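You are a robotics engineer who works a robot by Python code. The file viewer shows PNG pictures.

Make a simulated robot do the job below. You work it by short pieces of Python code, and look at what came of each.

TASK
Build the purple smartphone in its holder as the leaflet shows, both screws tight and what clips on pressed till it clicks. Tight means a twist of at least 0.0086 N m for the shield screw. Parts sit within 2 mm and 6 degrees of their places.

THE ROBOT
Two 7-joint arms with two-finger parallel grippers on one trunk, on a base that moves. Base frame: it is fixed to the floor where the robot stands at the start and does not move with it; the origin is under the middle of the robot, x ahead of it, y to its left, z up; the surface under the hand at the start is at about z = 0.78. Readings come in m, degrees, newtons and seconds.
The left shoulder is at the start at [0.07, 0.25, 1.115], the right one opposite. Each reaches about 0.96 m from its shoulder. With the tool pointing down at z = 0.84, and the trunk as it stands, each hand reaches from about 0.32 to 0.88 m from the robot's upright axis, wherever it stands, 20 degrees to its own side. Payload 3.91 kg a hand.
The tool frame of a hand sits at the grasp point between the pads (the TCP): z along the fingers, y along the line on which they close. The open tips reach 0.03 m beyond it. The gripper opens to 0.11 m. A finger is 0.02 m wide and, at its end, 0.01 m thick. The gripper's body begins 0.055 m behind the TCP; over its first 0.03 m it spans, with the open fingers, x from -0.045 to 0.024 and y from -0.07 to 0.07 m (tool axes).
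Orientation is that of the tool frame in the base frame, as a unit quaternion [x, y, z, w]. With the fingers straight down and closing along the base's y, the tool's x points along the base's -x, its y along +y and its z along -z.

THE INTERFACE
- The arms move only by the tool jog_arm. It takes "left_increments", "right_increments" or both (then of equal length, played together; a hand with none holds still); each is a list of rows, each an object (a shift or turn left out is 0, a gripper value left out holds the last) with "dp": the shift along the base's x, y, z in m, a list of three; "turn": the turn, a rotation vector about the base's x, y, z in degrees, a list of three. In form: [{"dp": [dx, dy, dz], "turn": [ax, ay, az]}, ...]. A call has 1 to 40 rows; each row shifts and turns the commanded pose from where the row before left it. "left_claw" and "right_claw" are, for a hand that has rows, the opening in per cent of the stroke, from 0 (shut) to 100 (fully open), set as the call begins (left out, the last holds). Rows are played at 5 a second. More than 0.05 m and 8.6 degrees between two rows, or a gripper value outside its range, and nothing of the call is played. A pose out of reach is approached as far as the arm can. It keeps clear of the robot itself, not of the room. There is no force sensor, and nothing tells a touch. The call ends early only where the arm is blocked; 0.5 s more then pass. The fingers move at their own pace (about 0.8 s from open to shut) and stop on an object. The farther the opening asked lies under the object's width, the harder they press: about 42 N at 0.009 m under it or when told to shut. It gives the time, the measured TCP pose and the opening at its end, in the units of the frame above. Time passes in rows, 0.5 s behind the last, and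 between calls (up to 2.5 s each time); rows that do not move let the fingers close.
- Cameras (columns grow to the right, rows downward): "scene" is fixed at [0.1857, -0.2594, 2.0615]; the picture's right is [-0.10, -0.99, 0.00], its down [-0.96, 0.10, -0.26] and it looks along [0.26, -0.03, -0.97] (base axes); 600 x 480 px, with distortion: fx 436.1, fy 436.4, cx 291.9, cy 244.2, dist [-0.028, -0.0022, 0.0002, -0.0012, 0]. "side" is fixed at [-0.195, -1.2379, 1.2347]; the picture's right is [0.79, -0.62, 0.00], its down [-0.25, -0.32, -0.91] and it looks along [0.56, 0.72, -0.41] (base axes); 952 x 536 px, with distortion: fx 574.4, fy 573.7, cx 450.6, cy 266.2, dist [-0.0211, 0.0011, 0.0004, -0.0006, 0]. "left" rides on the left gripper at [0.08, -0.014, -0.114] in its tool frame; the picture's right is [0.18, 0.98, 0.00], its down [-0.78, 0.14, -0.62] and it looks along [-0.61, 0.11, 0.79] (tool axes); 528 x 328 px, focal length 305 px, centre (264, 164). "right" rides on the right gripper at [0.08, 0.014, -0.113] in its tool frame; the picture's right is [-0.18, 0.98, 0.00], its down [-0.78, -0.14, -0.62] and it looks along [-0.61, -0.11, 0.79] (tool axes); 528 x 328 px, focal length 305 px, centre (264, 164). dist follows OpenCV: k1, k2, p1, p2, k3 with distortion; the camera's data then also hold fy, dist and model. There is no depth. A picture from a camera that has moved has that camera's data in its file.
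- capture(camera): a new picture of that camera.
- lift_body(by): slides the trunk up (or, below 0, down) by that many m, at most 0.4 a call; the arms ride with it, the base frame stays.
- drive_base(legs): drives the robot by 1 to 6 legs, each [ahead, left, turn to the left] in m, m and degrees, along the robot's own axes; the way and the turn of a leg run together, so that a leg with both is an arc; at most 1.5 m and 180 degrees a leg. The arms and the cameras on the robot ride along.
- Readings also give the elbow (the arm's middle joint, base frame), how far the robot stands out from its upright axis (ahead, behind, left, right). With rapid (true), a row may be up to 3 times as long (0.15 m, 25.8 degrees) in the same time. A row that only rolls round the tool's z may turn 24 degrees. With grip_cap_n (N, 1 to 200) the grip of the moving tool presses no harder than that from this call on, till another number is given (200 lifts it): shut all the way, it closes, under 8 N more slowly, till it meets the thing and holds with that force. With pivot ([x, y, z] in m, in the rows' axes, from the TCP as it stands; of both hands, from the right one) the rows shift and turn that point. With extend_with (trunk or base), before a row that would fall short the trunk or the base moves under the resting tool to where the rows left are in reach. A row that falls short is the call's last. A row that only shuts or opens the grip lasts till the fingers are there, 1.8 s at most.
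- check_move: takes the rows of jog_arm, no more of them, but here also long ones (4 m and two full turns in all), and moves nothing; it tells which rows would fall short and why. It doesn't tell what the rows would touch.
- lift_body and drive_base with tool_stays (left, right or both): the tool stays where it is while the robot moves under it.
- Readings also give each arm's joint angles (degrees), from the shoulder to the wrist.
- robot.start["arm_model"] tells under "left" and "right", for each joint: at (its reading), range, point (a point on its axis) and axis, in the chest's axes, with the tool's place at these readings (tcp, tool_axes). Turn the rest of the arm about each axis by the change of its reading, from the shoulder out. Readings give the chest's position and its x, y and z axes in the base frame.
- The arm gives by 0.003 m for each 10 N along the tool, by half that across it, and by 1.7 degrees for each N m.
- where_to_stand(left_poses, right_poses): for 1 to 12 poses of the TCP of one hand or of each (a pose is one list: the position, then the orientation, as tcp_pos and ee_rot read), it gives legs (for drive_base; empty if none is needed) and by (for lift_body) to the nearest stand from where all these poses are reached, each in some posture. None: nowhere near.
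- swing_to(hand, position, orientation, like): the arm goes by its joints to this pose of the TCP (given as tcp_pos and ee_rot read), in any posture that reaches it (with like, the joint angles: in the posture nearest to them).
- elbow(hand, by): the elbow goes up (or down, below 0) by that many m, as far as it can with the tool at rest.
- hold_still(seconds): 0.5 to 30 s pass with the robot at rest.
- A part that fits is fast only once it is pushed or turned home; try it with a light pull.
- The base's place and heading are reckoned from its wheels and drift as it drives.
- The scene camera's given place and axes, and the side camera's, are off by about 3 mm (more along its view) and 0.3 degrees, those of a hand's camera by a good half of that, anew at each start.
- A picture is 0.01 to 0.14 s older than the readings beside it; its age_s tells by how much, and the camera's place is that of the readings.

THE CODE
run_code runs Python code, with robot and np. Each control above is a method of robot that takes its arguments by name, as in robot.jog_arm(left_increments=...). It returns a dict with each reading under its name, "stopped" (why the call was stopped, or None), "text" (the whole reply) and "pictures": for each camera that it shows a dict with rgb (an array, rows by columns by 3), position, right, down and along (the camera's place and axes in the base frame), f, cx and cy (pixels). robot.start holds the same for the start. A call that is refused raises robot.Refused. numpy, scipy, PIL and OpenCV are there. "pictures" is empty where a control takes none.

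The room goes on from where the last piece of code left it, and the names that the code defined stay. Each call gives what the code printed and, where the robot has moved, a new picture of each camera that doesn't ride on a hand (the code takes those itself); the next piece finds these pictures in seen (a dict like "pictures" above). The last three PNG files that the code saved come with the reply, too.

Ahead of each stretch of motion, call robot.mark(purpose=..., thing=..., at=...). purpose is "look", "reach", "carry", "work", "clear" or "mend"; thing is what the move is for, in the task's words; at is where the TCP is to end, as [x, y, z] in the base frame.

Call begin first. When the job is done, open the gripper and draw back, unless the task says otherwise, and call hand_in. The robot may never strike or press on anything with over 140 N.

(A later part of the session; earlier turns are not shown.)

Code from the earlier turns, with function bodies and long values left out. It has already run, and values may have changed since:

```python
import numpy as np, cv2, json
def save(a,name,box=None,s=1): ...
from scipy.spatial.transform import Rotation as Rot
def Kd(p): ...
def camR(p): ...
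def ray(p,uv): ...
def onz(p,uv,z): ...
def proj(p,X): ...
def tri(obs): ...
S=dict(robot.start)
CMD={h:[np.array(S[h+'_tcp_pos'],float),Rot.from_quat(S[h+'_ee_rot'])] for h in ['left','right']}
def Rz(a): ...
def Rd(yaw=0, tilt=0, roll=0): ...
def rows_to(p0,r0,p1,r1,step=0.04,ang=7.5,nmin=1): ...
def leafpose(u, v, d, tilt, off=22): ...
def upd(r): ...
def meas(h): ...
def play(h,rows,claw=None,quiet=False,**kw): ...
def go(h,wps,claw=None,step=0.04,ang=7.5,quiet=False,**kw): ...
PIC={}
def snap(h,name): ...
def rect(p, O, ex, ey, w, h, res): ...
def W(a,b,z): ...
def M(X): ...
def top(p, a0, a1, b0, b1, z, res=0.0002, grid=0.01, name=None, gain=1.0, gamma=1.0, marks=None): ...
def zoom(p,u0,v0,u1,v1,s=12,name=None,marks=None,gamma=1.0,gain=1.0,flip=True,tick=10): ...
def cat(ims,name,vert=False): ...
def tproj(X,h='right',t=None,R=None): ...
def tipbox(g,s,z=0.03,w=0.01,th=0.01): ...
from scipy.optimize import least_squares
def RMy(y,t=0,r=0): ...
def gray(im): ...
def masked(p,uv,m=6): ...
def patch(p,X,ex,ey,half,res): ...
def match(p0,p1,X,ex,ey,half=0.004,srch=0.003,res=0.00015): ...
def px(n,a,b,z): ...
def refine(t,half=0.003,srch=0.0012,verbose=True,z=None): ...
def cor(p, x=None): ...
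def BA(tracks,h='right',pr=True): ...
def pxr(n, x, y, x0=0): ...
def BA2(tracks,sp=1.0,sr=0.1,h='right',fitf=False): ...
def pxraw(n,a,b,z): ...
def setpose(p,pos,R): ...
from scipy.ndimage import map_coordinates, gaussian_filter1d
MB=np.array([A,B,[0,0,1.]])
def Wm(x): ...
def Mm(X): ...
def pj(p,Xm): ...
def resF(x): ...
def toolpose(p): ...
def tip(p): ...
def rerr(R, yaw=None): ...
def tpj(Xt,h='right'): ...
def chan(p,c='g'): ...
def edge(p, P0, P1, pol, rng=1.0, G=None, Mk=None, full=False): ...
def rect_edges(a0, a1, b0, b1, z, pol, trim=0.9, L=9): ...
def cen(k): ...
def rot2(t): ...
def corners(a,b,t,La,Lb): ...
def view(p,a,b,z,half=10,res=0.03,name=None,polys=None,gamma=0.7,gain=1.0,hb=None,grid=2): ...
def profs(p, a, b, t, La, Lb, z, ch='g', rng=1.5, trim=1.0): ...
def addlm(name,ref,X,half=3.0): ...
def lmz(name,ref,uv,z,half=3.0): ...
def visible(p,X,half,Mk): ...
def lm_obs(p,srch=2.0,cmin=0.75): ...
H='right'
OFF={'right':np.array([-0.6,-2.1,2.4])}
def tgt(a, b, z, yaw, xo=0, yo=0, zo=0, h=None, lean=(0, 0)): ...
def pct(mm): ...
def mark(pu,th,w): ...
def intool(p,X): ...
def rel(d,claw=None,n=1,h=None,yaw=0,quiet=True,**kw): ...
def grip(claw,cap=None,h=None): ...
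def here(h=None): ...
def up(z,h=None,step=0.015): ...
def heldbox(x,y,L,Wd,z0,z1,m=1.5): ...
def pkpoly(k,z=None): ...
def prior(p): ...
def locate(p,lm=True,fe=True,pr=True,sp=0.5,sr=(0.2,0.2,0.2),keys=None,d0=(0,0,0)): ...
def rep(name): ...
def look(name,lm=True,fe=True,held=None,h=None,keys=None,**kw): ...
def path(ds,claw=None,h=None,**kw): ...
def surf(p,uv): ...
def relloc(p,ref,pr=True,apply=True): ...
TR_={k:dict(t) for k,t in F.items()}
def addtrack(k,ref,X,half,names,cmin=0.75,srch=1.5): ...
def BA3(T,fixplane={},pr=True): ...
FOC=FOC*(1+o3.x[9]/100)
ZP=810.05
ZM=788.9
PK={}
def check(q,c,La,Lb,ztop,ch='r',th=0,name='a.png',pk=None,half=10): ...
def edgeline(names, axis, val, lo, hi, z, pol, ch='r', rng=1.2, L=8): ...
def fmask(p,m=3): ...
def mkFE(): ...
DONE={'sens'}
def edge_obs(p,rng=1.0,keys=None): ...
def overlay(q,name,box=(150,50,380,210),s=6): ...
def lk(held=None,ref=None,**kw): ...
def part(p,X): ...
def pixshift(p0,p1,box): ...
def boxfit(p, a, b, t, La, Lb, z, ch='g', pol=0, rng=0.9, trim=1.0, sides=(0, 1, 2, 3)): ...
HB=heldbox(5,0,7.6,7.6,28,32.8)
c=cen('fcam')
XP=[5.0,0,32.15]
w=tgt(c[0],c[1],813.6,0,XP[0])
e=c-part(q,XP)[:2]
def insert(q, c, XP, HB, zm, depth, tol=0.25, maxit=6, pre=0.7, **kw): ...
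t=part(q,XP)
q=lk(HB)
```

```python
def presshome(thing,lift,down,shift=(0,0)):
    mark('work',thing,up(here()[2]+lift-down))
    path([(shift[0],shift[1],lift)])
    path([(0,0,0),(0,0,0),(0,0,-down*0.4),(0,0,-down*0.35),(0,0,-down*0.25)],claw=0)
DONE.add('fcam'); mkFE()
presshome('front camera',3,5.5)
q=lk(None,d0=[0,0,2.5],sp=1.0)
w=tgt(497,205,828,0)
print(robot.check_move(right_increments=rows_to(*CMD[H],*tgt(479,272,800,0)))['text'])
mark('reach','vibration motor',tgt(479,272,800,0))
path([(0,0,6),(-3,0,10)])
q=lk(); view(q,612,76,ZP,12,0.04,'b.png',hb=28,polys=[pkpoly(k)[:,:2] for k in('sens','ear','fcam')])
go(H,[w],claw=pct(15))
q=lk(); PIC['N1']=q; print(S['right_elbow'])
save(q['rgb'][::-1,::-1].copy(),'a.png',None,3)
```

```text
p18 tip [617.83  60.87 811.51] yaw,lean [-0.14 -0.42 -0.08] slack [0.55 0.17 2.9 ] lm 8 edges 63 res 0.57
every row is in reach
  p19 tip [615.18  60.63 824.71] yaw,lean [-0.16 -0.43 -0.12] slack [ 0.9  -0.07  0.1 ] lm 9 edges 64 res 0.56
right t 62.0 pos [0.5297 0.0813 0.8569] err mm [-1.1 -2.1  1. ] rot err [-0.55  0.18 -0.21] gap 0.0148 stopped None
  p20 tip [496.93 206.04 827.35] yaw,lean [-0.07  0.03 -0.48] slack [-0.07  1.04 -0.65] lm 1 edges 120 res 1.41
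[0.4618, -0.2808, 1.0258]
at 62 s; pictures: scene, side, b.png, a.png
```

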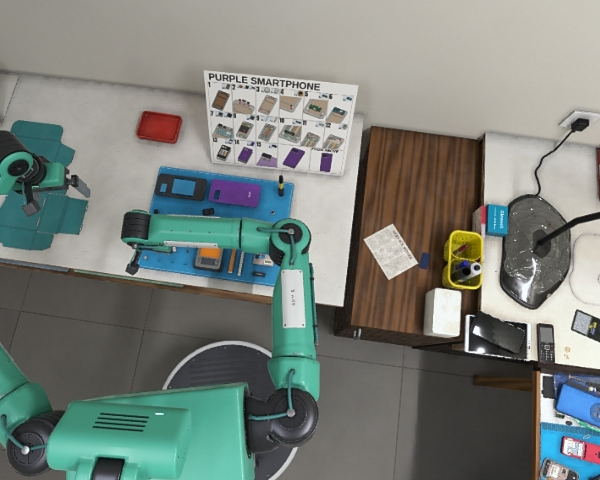

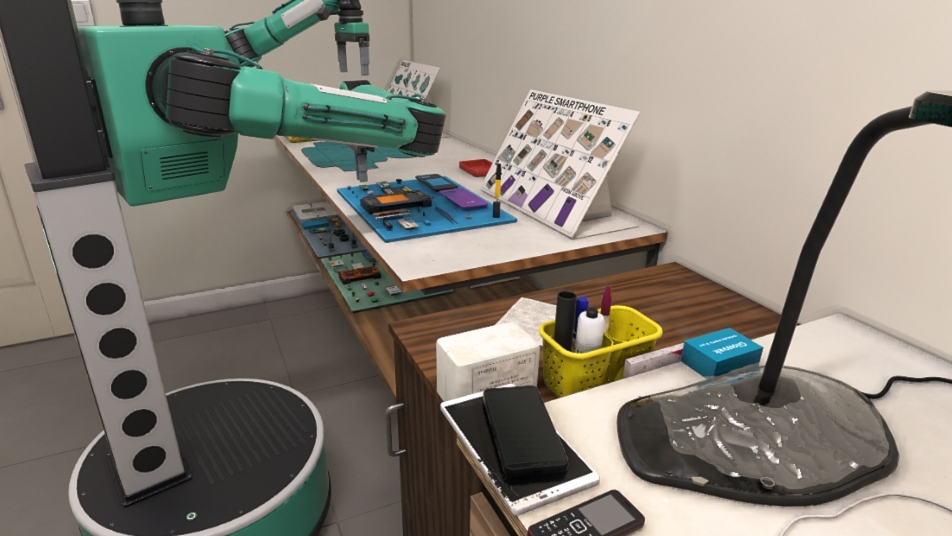

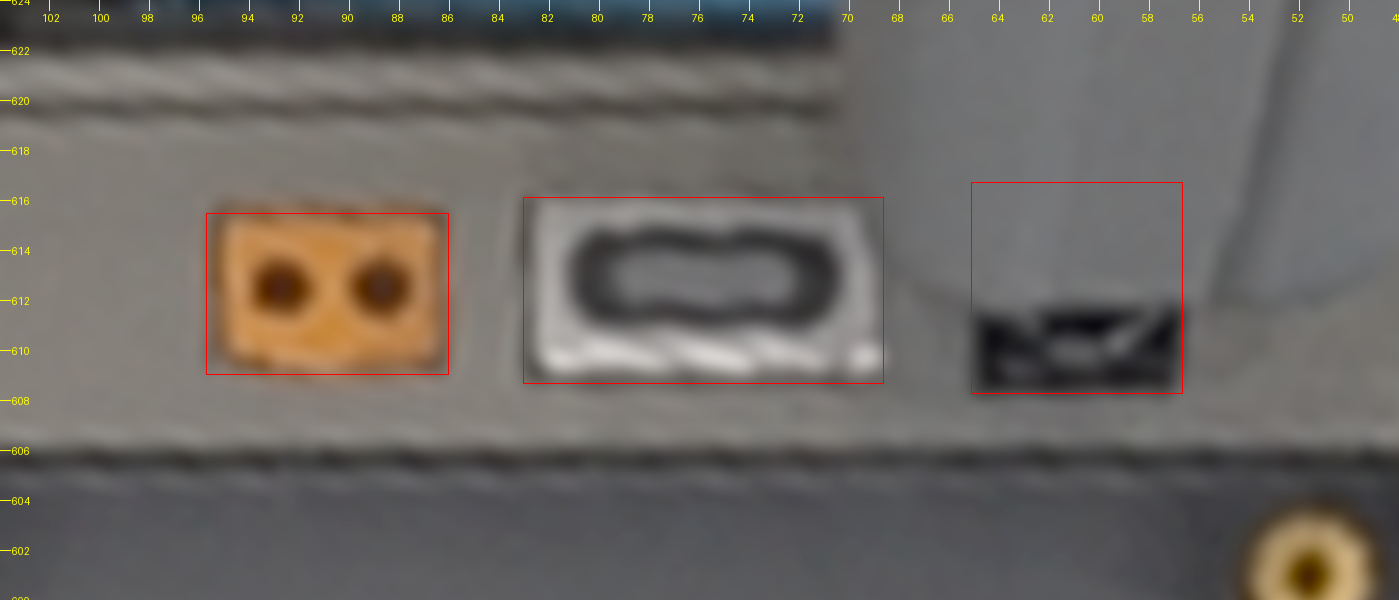

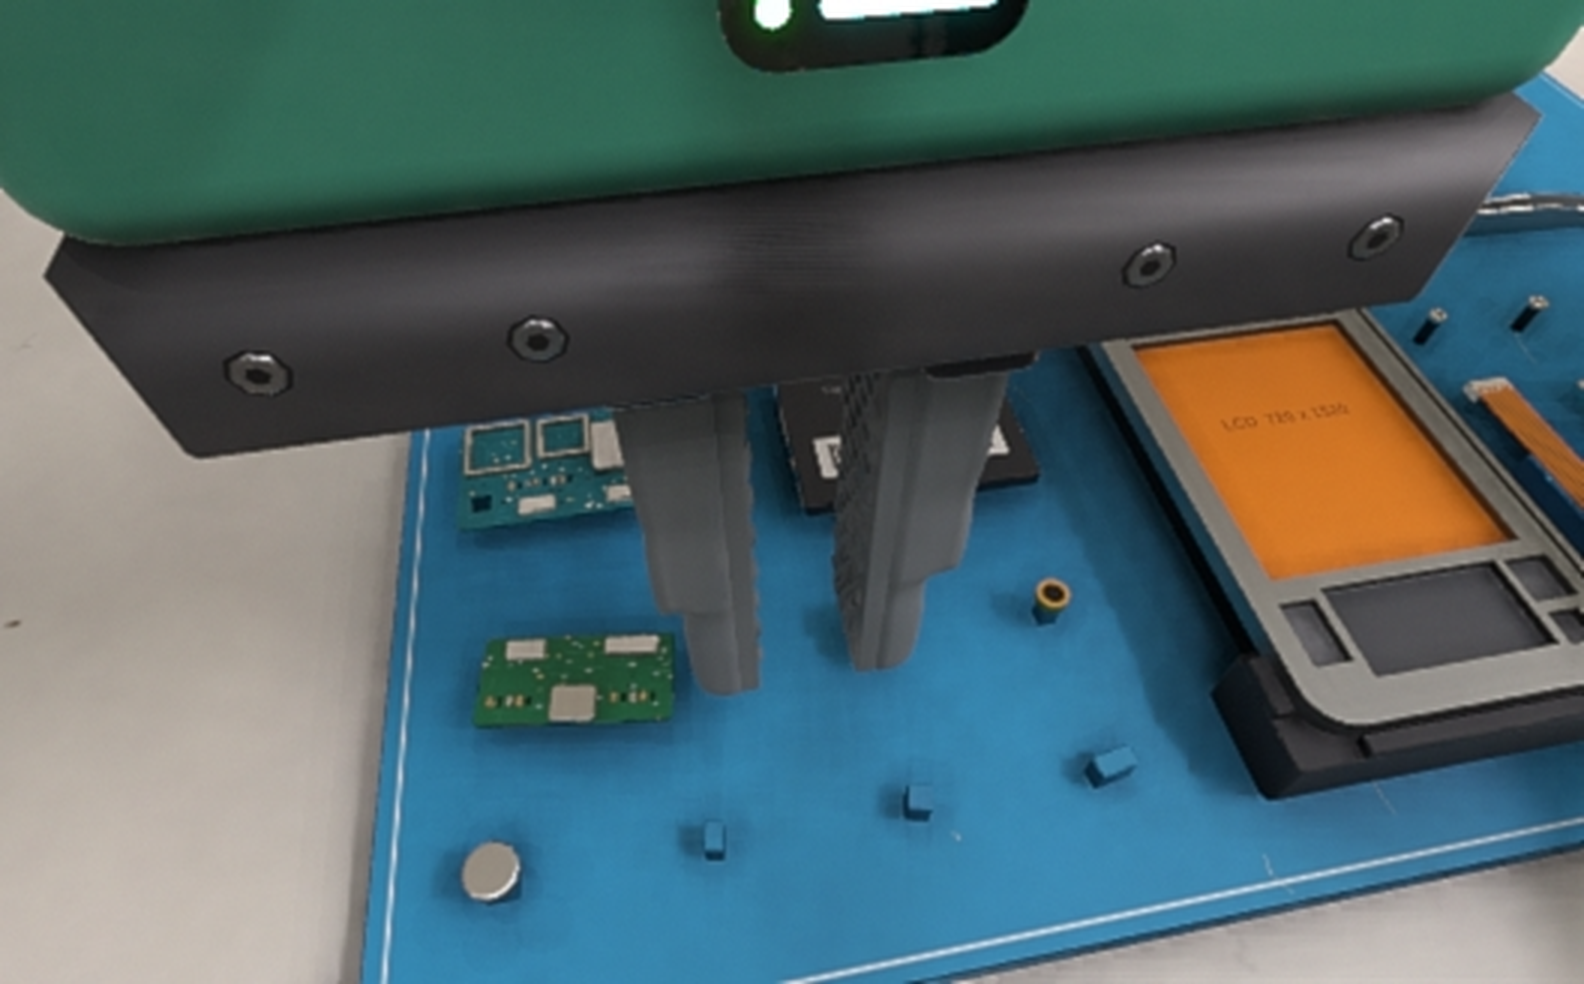

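```python
q=PIC['N1']
def rescheck(q):
    out={}
    for (k,c_,n,uv,g),r in zip(q['eo'],q['res'][2*len(q['lo']):]): out.setdefault((k,tuple(n[:2].round().astype(int).tolist())),[]).append(r*0.08)
    print({k:(round(float(np.median(v)),2),len(v)) for k,v in out.items()})
rescheck(q)
top(q,0.44,0.60,0.02,0.30,0.7985,0.00018,0.01,'a.png')
view(q,490,76,ZP,28,0.06,'b.png',hb=42,polys=[pkpoly(k)[:,:2] for k in PK],grid=5)
```

```text
{('bat', (0, -1)): (-0.25, 15), ('bat', (-1, 0)): (-0.03, 12), ('bat', (0, 1)): (-0.37, 14), ('chg', (1, 0)): (0.05, 8), ('chg', (0, -1)): (-0.06, 4), ('chg', (-1, 0)): (0.23, 8), ('chg', (0, 1)): (0.18, 4), ('ant', (1, 0)): (-0.04, 2), ('ant', (0, -1)): (-0.41, 3), ('ant', (-1, 0)): (0.18, 2), ('ant', (0, 1)): (0.31, 3), ('vib', (1, 0)): (-0.04, 2), ('vib', (0, -1)): (0.13, 1), ('vib', (-1, 0)): (0.16, 1), ('vib', (0, 1)): (-0.08, 2), ('mic', (1, 0)): (-0.01, 2), ('mic', (0, 1)): (-0.15, 2), ('rim', (0, -1)): (0.13, 12), ('rim', (-1, 0)): (-0.08, 7), ('rim', (0, 1)): (0.01, 16)}
at 62 s; pictures: a.png, b.png
```

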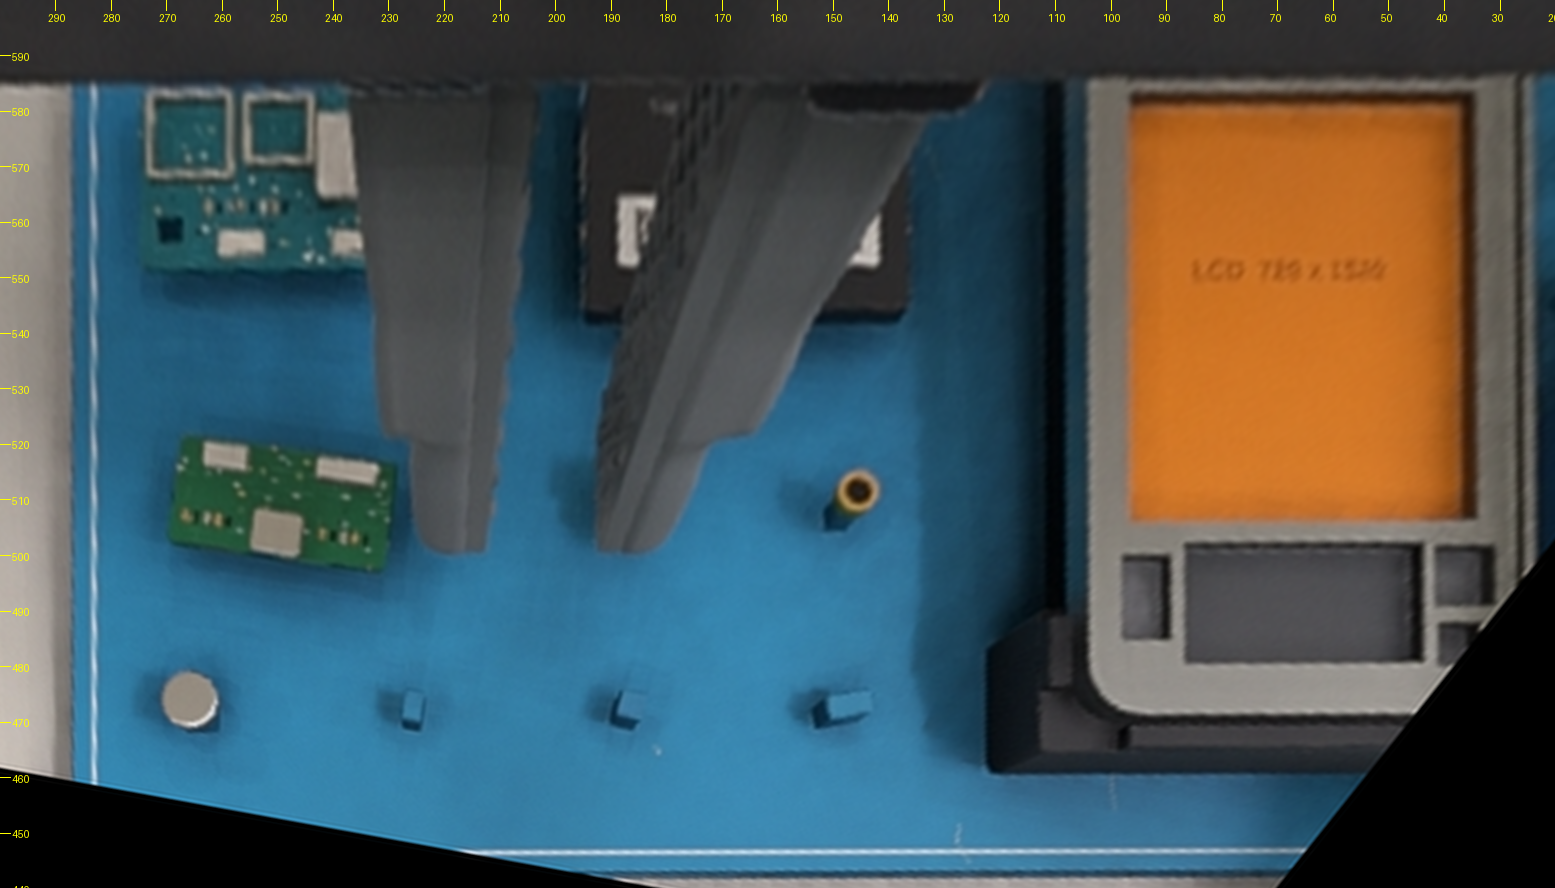

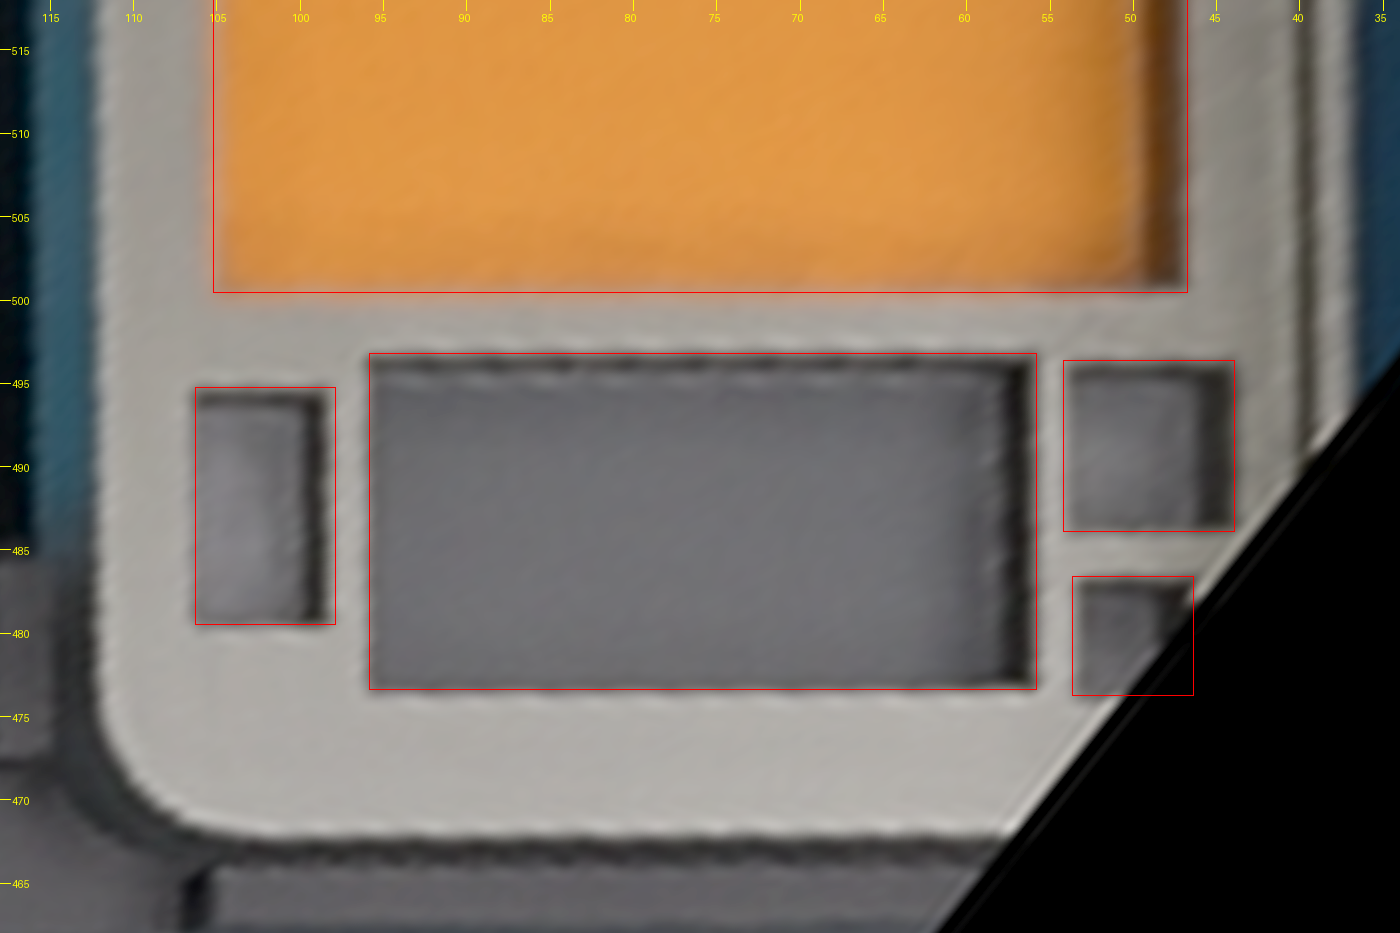

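```python
OFF['right']=np.array([1.6,-2.2,1.9])
w=tgt(473.5,265.5,810,-90,-3.5)
mark('reach','vibration motor',tgt(473.5,265.5,798,-90,-3.5))
go(H,[w,w])
q=lk(fe=False,lm=False); PIC['N2']=q; print(S['right_elbow'],S['right_joint angles'])
save(q['rgb'][::-1,::-1].copy(),'a.png',None,3)
cat([top(PIC[n],0.44,0.60,0.17,0.30,0.7985,0.00018,0.01) for n in ['N1','N2']],'b.png')
```

```text
right t 64.7 pos [0.5235 0.1482 0.8386] err mm [ 0.5 -2.6  0.5] rot err [ 0.13  0.39 -0.01] gap 0.0148 stopped None
  p21 tip [473.5 269.  810. ] yaw,lean [-90.  -0.   0.] slack [-0. -0. -0.] lm 0 edges 0 res None
[0.4468, -0.2129, 0.9841] [70.2, -2.4, -79.0, 82.5, -111.2, 98.4, 5.2]
at 65 s; pictures: scene, side, a.png, b.png
```

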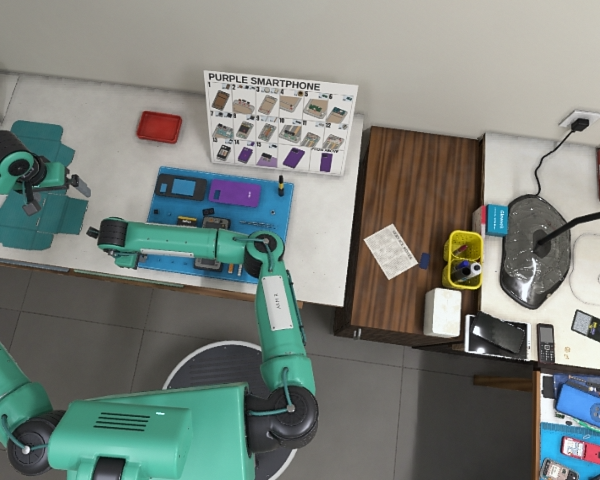

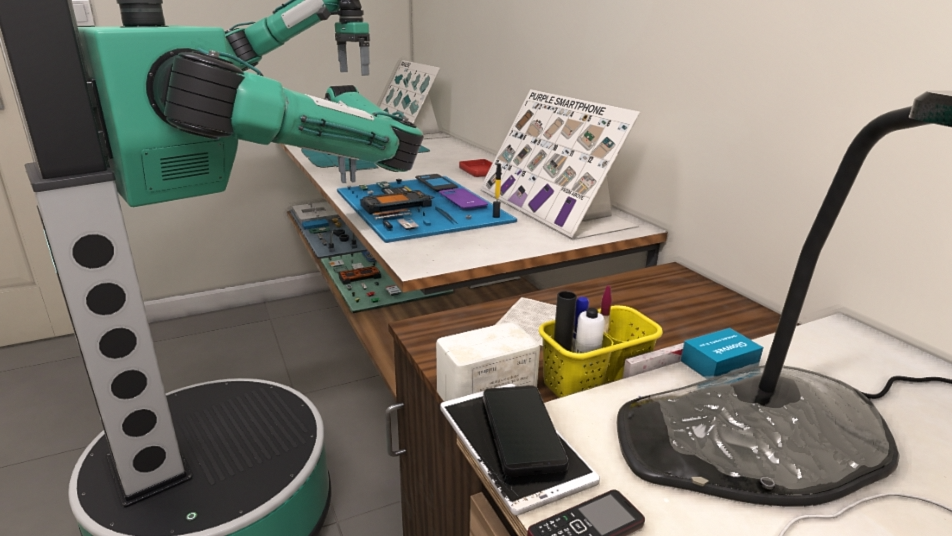

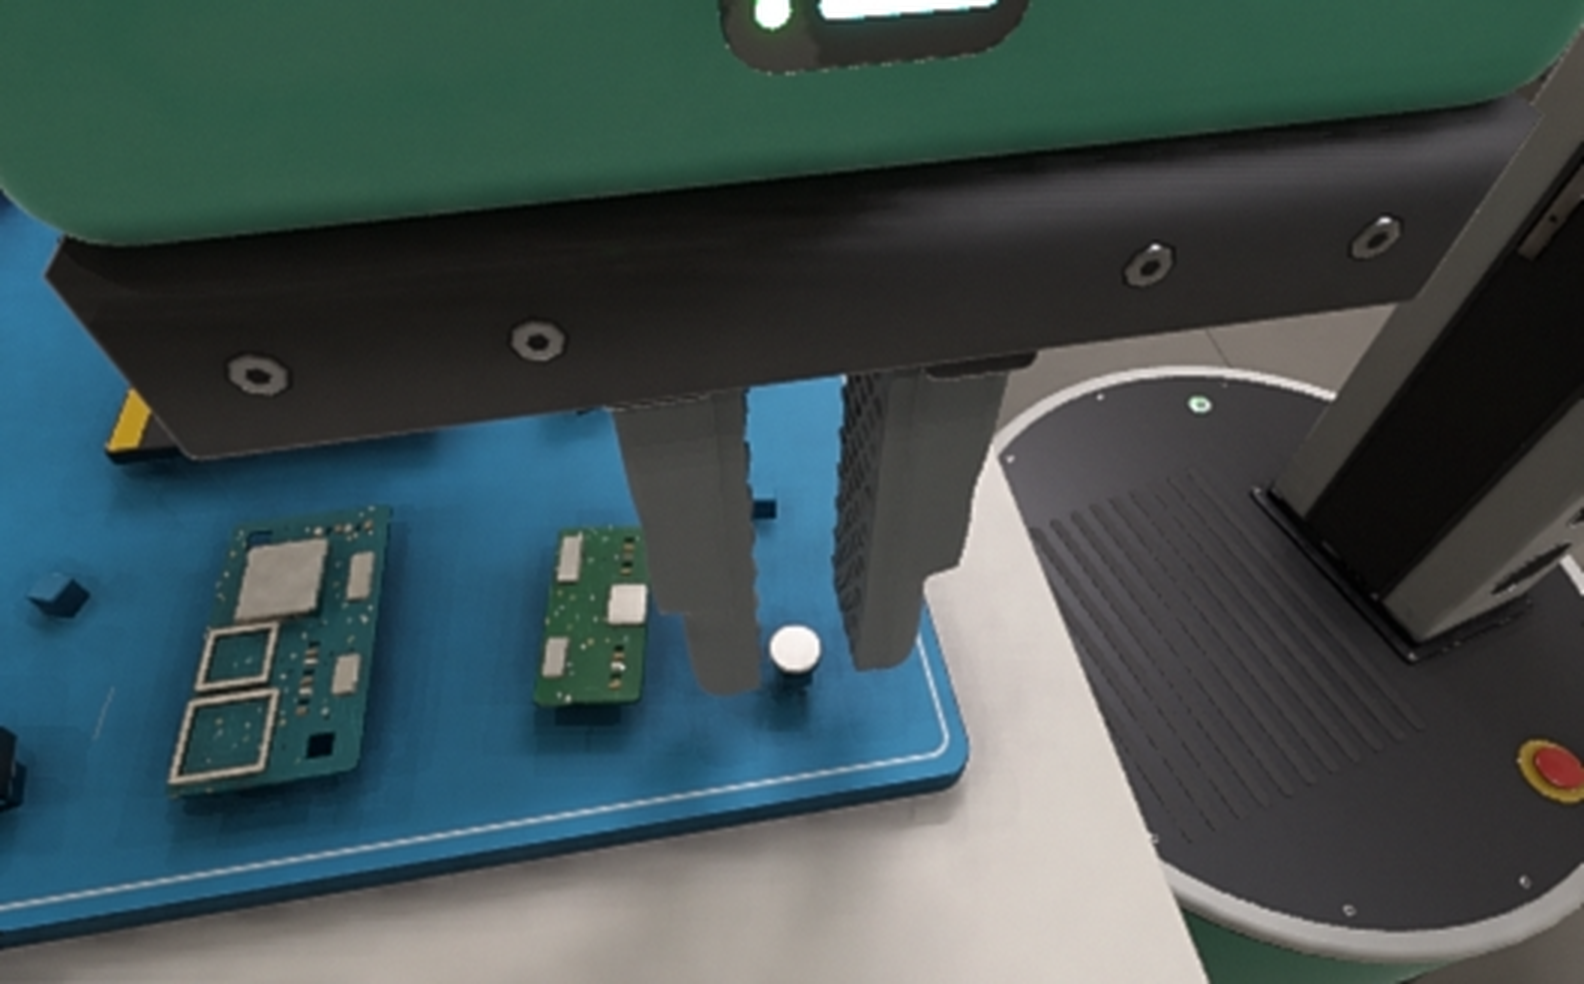

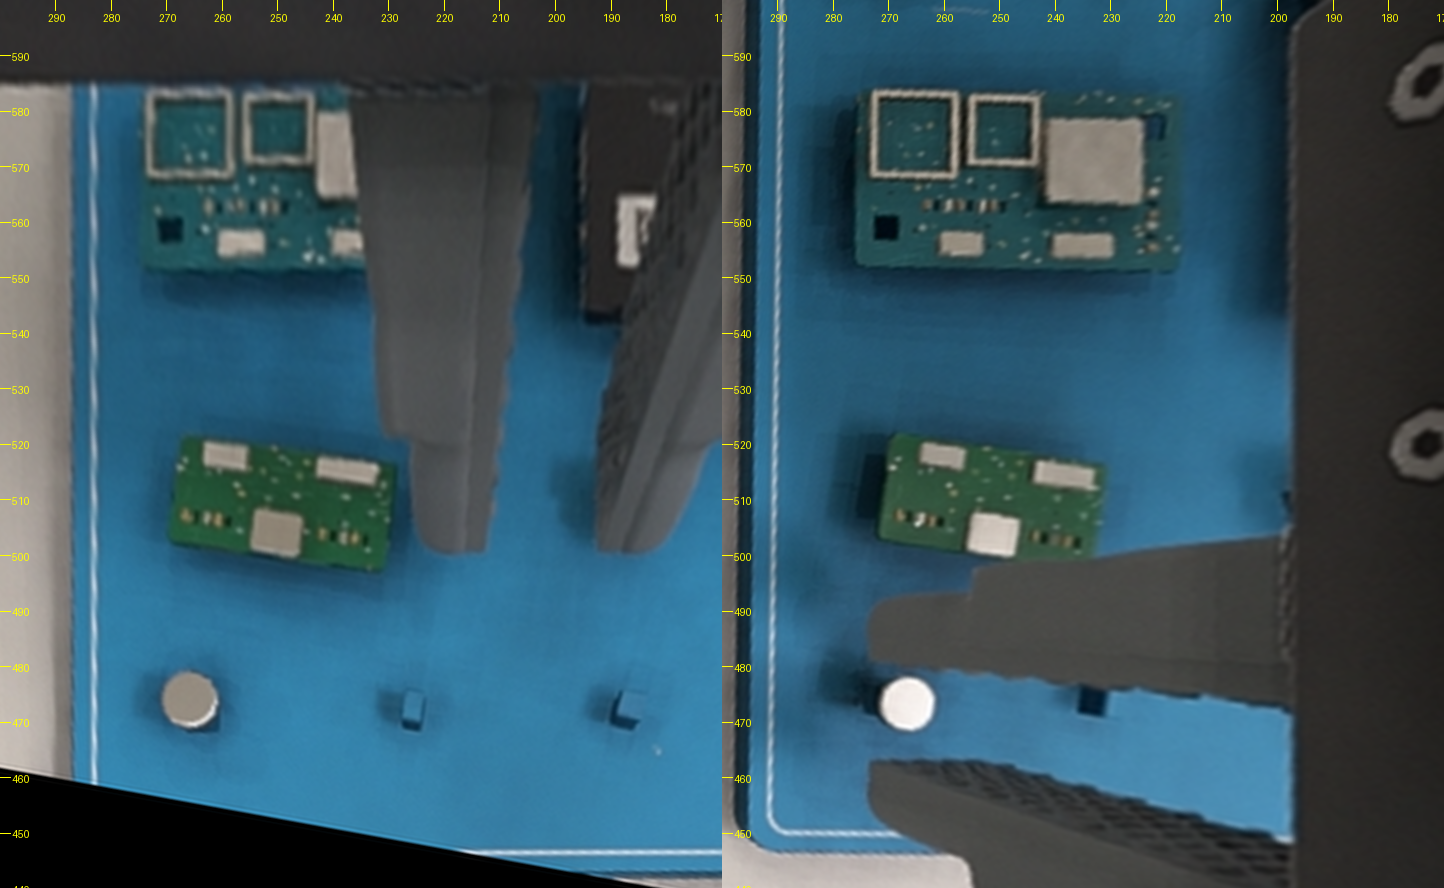

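```python
def ridge(p,P0,P1,rng=2.5,Mk=None,ch='r',sg=1):
    r=edge(p,P0,P1,0,rng,chan(p,ch),Mk,full=True)
    if r is None: return None
    _,_,n,t,pr=r; pr=gaussian_filter1d(sg*pr,5); i=pr.argmax()
    if abs(t[i])>rng or pr[i]-np.median(pr)<25: return None
    return t[i],n
ST={'L':(1,286.3,455,770),'N':(0,448.2,-125,278)}
def stitch_obs(p):
    Mk=fmask(p,3); ob=[]
    for k,(ax,val,lo,hi) in ST.items():
        for s in np.arange(lo,hi-12,12):
            P0,P1=(np.array([val,s+12,ZM]),np.array([val,s,ZM])) if ax==0 else (np.array([s,val,ZM]),np.array([s+12,val,ZM]))
            r=ridge(p,P0,P1,2.2,Mk)
            if r: ob.append((k,ax,pj(p,(P0+P1)/2+r[0]*r[1])))
    return ob
def BA4(names,T,known={},groups=[],pr=True):
    T={k:{n:uv for n,uv in t.items() if n in names} for k,t in T.items()}; T={k:t for k,t in T.items() if len(t)>1}; keys=list(T); N=len(names)
    X0=np.array([Mm(tri([(PIC[n],uv) for n,uv in T[k].items()])[0]) for k in keys])
    so={n:stitch_obs(PIC[n]) for n in names}; pri={n:prior(PIC[n]) for n in names}; sk=list(ST)
    def pose(n,d):
        pos0,R0_,tp=pri[n]; dR=Rot.from_rotvec(d[3:]@MB,degrees=True); return tp+Wm(d[:3])+dR.apply(pos0-tp),dR.as_matrix()@R0_
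    def f(x):
        X=x[6*N+len(sk):].reshape(-1,3); r=[]
        for i,n in enumerate(names):
            pos,R=pose(n,x[6*i:6*i+6]); pos=Mm(pos); R=MB@R
            def back(uv,z): v=R@np.r_[(uv-[264,164])/FOC,1]; return pos+v*(z-pos[2])/v[2]
            for j,k in enumerate(keys):
                if n in T[k]: Xc=(X[j]-pos)@R; r+=list((Xc[:2]/Xc[2]*FOC+[264,164]-T[k][n])/0.2)
            for k,Xl,uv,c_ in PIC[n].get('lo',[]): r+=list((back(uv,Xl[2])-Xl)[:2]/0.25)
            for k,c_,nn,uv,g in PIC[n].get('eo',[]): r.append((back(uv,c_[2])-c_)@nn/0.3)
            for k,ax,uv in so[n]: r.append((back(uv,ZM)[ax]-x[6*N+sk.index(k)])/0.2)
            r+=list(x[6*i:6*i+3]/[0.7,0.7,0.4])+list(x[6*i+3:6*i+6]/0.25)
        for k,z in known.items():
            if k in keys: r.append((X[keys.index(k),2]-z)/0.05)
        for g in groups:
            z=X[[keys.index(k) for k in g if k in keys],2]
            if len(z): r+=list((z-z.mean())/0.1)
        return np.r_[r,(x[6*N:6*N+len(sk)]-[ST[k][1] for k in sk])/5]
    o=least_squares(f,np.r_[np.zeros(6*N),[ST[k][1] for k in sk],X0.ravel()],loss='soft_l1',max_nfev=40)
    for i,n in enumerate(names):
        setpose(PIC[n],*pose(n,o.x[6*i:6*i+6])); p=PIC[n]; p['d']=tip(p)-Mm(p['cmd'][0]+p['cmd'][1].apply([0,0,0.03]))
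        if pr: print(n,o.x[6*i:6*i+6].round(2),len(so[n]),'tip',tip(p).round(2))
    X=dict(zip(keys,o.x[6*N+len(sk):].reshape(-1,3)))
    if pr:
        print('stitch',dict(zip(sk,o.x[6*N:6*N+len(sk)].round(2))),'cost',o.cost.round(1),len(o.fun))
        for k in keys: print(k,X[k].round(2),max(np.abs(pj(PIC[n],X[k])-uv).max() for n,uv in T[k].items()).round(1),len(T[k]),end=' | ')
    return X,dict(zip(sk,o.x[6*N:6*N+len(sk)]))
for n in ['s12','p11']: PIC[n]['off']=np.array([-0.15,-2.2,2.1]); locate(PIC[n],pr=False,sp=1)
nm=['N1','N2','s12','p11']
for k,X,hf in [('vib',[473.3,266.5,799.2],5.5),('cusb',[503.8,251,799.5],5),('cc1',[517.8,260,798.5],4),('cc2',[514.7,238.3,798.5],5),('cres',[506.7,264.5,797.7],4),('mhole',[559,270.3,797.5],3),('mc1',[556.3,256.8,798.5],4),('ms1',[576,265,799],8.5),('ms2',[576.6,249,799],7),('mres',[563,256,797.7],4),('mcan',[571,233,799.5],9)]:
    TR_.pop(k,None); addtrack(k,'N2',X,hf,nm,0.6,2.5)
print()
XN,stv=BA4(nm,TR_)
```

```text
vib ['N2', 'N1']; cusb ['N2', 'N1']; cc1 ['N2', 'N1']; cc2 ['N2', 'N1']; cres ['N2', 'N1']; mhole ['N2', 'N1', 's12']; mc1 ['N2', 'N1', 's12', 'p11']; ms1 ['N2', 's12']; ms2 ['N2', 's12', 'p11']; mres ['N2', 'N1', 's12', 'p11']; mcan ['N2', 's12', 'p11']; 
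N1 [ 0.05  1.01 -0.85 -0.54  0.01 -0.11] 20 tip [497.05 206.01 827.15]
N2 [ 0.3  -1.31  0.06 -0.04  0.29  0.71] 12 tip [473.8  267.69 810.06]
s12 [ 0.76  0.36 -0.14 -0.2  -0.03 -0.03] 3 tip [603.35  91.42 821.26]
p11 [-0.01  0.26  3.27 -0.08  0.3  -0.07] 2 tip [608.43  75.75 810.54]
stitch {'L': np.float64(286.35), 'N': np.float64(448.45)} cost 73.5 358
vib [473.57 265.09 799.09] 0.0 2 | cusb [504.33 249.4  798.3 ] 0.1 2 | cc1 [518.09 259.21 798.19] 0.2 2 | cc2 [515.43 237.45 798.42] 0.3 2 | cres [507.14 263.48 797.51] 0.3 2 | mhole [559.09 270.12 797.33] 0.4 3 | mc1 [556.81 256.43 797.93] 0.1 4 | ms1 [576.18 265.08 798.76] 0.0 2 | ms2 [577.01 249.05 798.68] 0.1 3 | mres [563.4  255.89 797.42] 0.1 4 | mcan [571.04 233.25 799.69] 0.6 3 |
at 65 s; pictures: none, as the robot has not moved
```

```python
for k,hf in [('cusb',5),('cc1',4),('cc2',5),('cres',4),('mhole',3),('mc1',4),('ms1',8),('ms2',7),('mres',4),('mcan',9)]: lmz(k,'N2',TR_[k]['N2'],XN[k][2],hf)
def circ(a,b,r): t=np.linspace(0,2*np.pi,25)[:-1]; return np.c_[a+r*np.cos(t),b+r*np.sin(t)]
cat([view(PIC[n],473.57,265.1,799.1,11,0.03,polys=[circ(473.57,265.1,4.6)],gamma=0.6) for n in ['N1','N2']],'a.png')
cat([view(PIC['N1'],472,149,ZM,10,0.03,gamma=0.6),view(PIC['N1'],509,149,ZM,10,0.03,gamma=0.6)],'b.png')
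for n in ['N1','N2']: print(Mm(PIC[n]['position']))
```

```text
[417.8494 223.3282 970.4674]
[489.3474 347.2626 953.3716]
at 65 s; pictures: a.png, b.png
```

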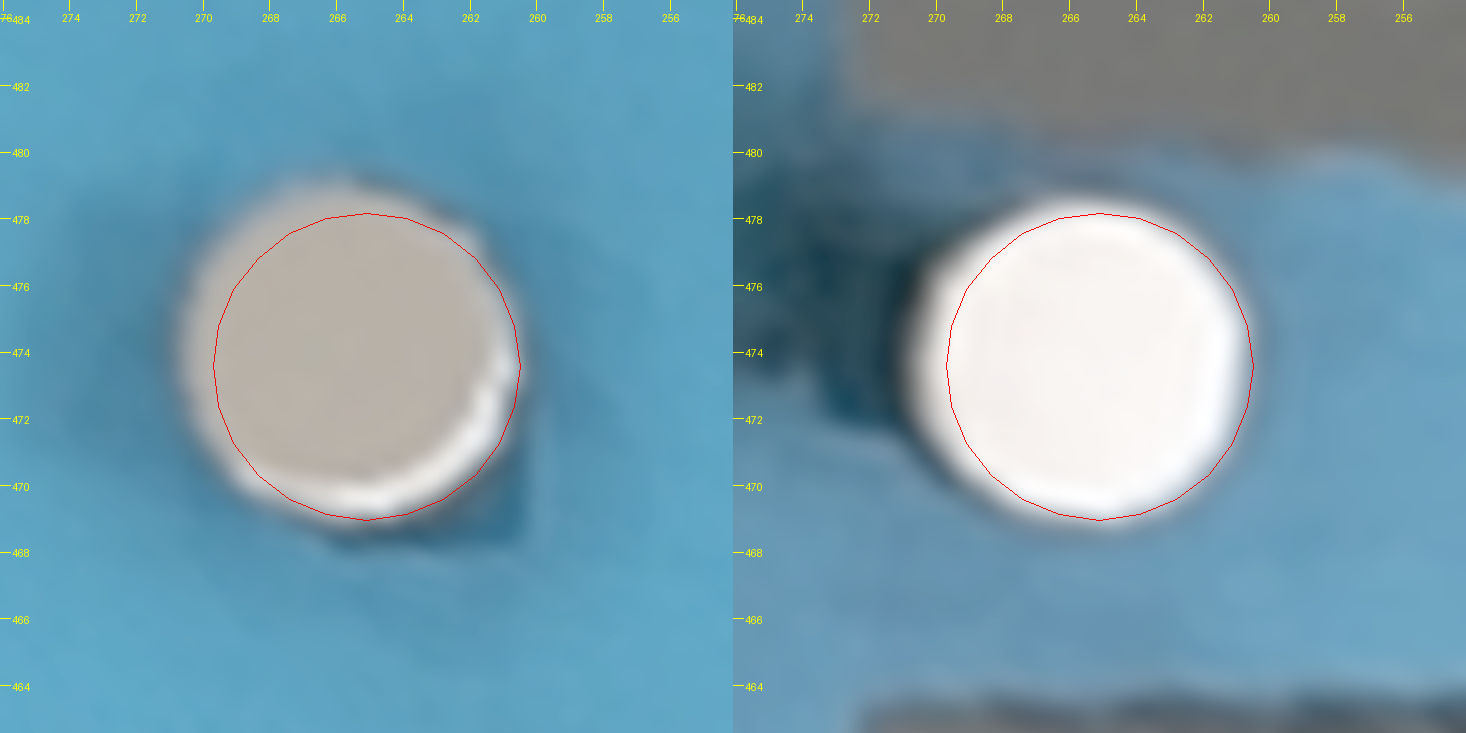

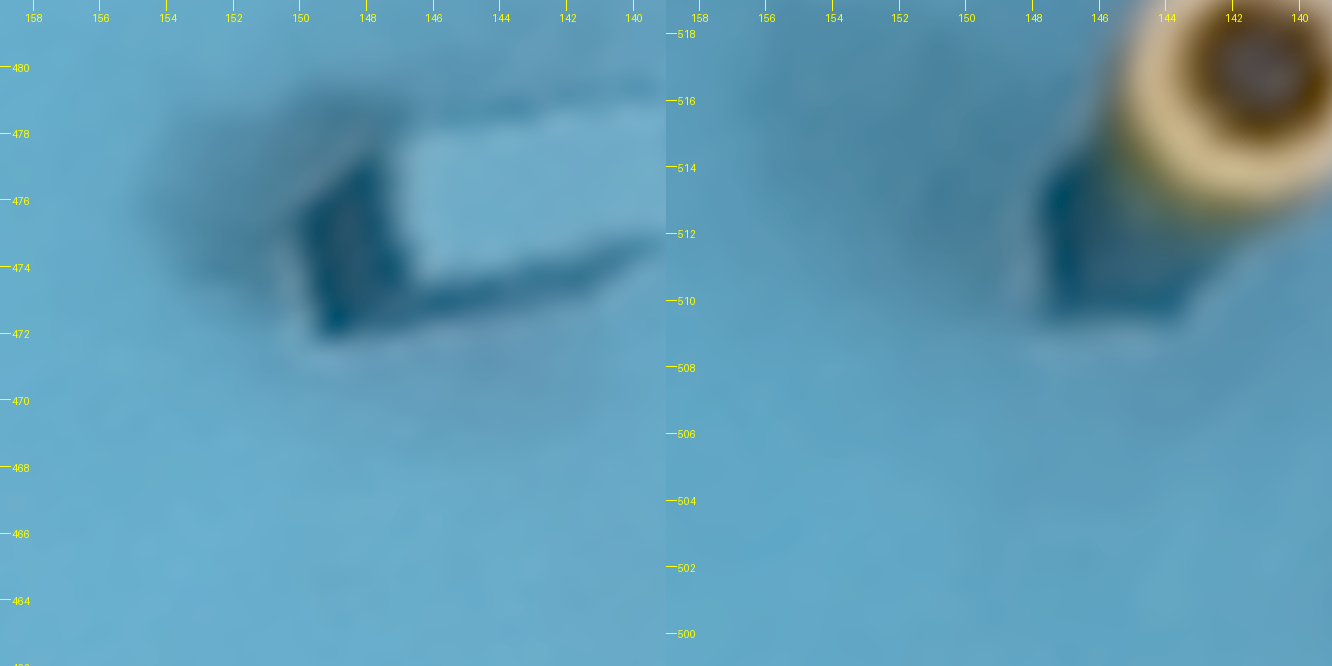

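```python
def goto_tip(q,target,xo=0,yo=0,gain=1.0,n=2,still=1,claw=None):
    # move by the measured difference so that the tool point (xo,yo,tip) comes to target
    d=np.array(target,float)-part(q,[xo,yo,30]); d[:2]*=gain
    path([tuple(d/n)]*n+[(0,0,0)]*still,claw=claw); return d
q=PIC['N2']; VB=[473.7,265.35]
goto_tip(q,VB+[801],-3.5)
q=lk(fe=False,d0=q['d']-OFF[H],sr=(0.3,0.3,0.6)); print(intool(q,VB+[799.4]))
cat([zoom(q,225,85,295,145,11,None,gamma=0.7),view(q,*VB,799.4,10,0.03,polys=[circ(*VB,4.8)])],'a.png')
```

```text
p22 tip [472.94 269.56 800.83] yaw,lean [-89.81  -0.06  -0.06] slack [-0.41 -0.6  -0.11] lm 9 edges 0 res 0.2
[-4.2135  0.7444 31.4348]
at 65 s; pictures: scene, side, a.png
```

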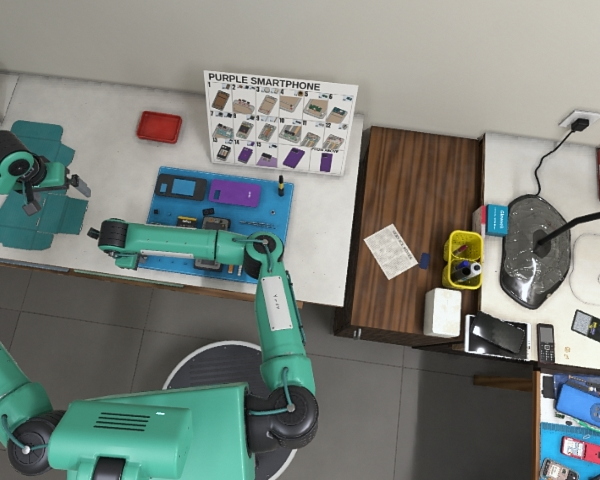

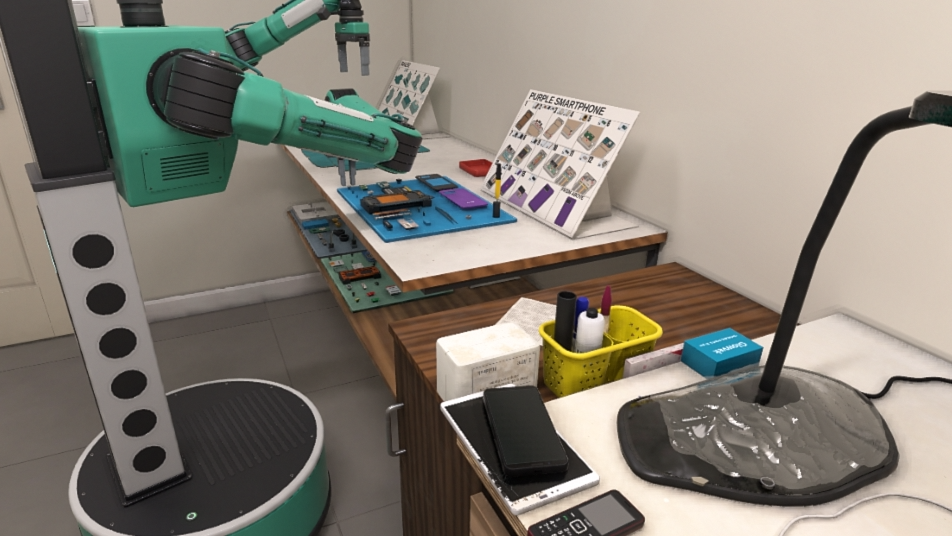

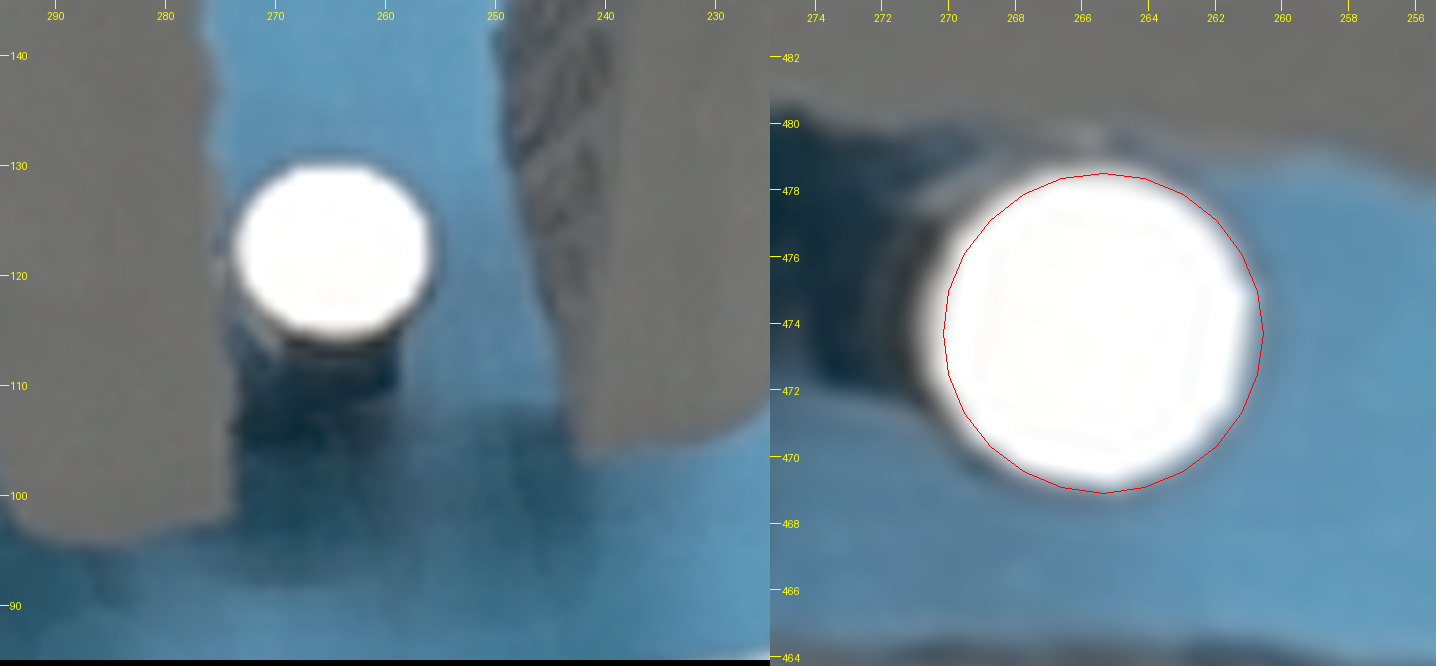

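```python
VB=[473.8,265.45]
goto_tip(q,VB+[797.5],-4.0,gain=0.8)
grip(0,7)
HB=heldbox(-4,0,9.6,9.6,28.3,31.3)
q=lk(HB,fe=False,d0=q['d']-OFF[H],sr=(0.3,0.3,0.6)); print(intool(q,VB+[799.0]))
t=part(q,[intool(q,VB+[799.0])[0],0,28.5])
cat([zoom(q,225,95,295,155,11,None,gamma=0.7),view(q,t[0],t[1],799.0,10,0.03,polys=[circ(t[0],t[1],4.8)])],'a.png')
```

```text
gap 0.0091 t 66.9
  p23 tip [474.13 269.56 797.44] yaw,lean [-89.8   -0.18  -0.05] slack [ 0.1  -0.51 -0.16] lm 10 edges 0 res 0.24
[-4.1119 -0.3462 28.4467]
at 67 s; pictures: scene, side, a.png
```

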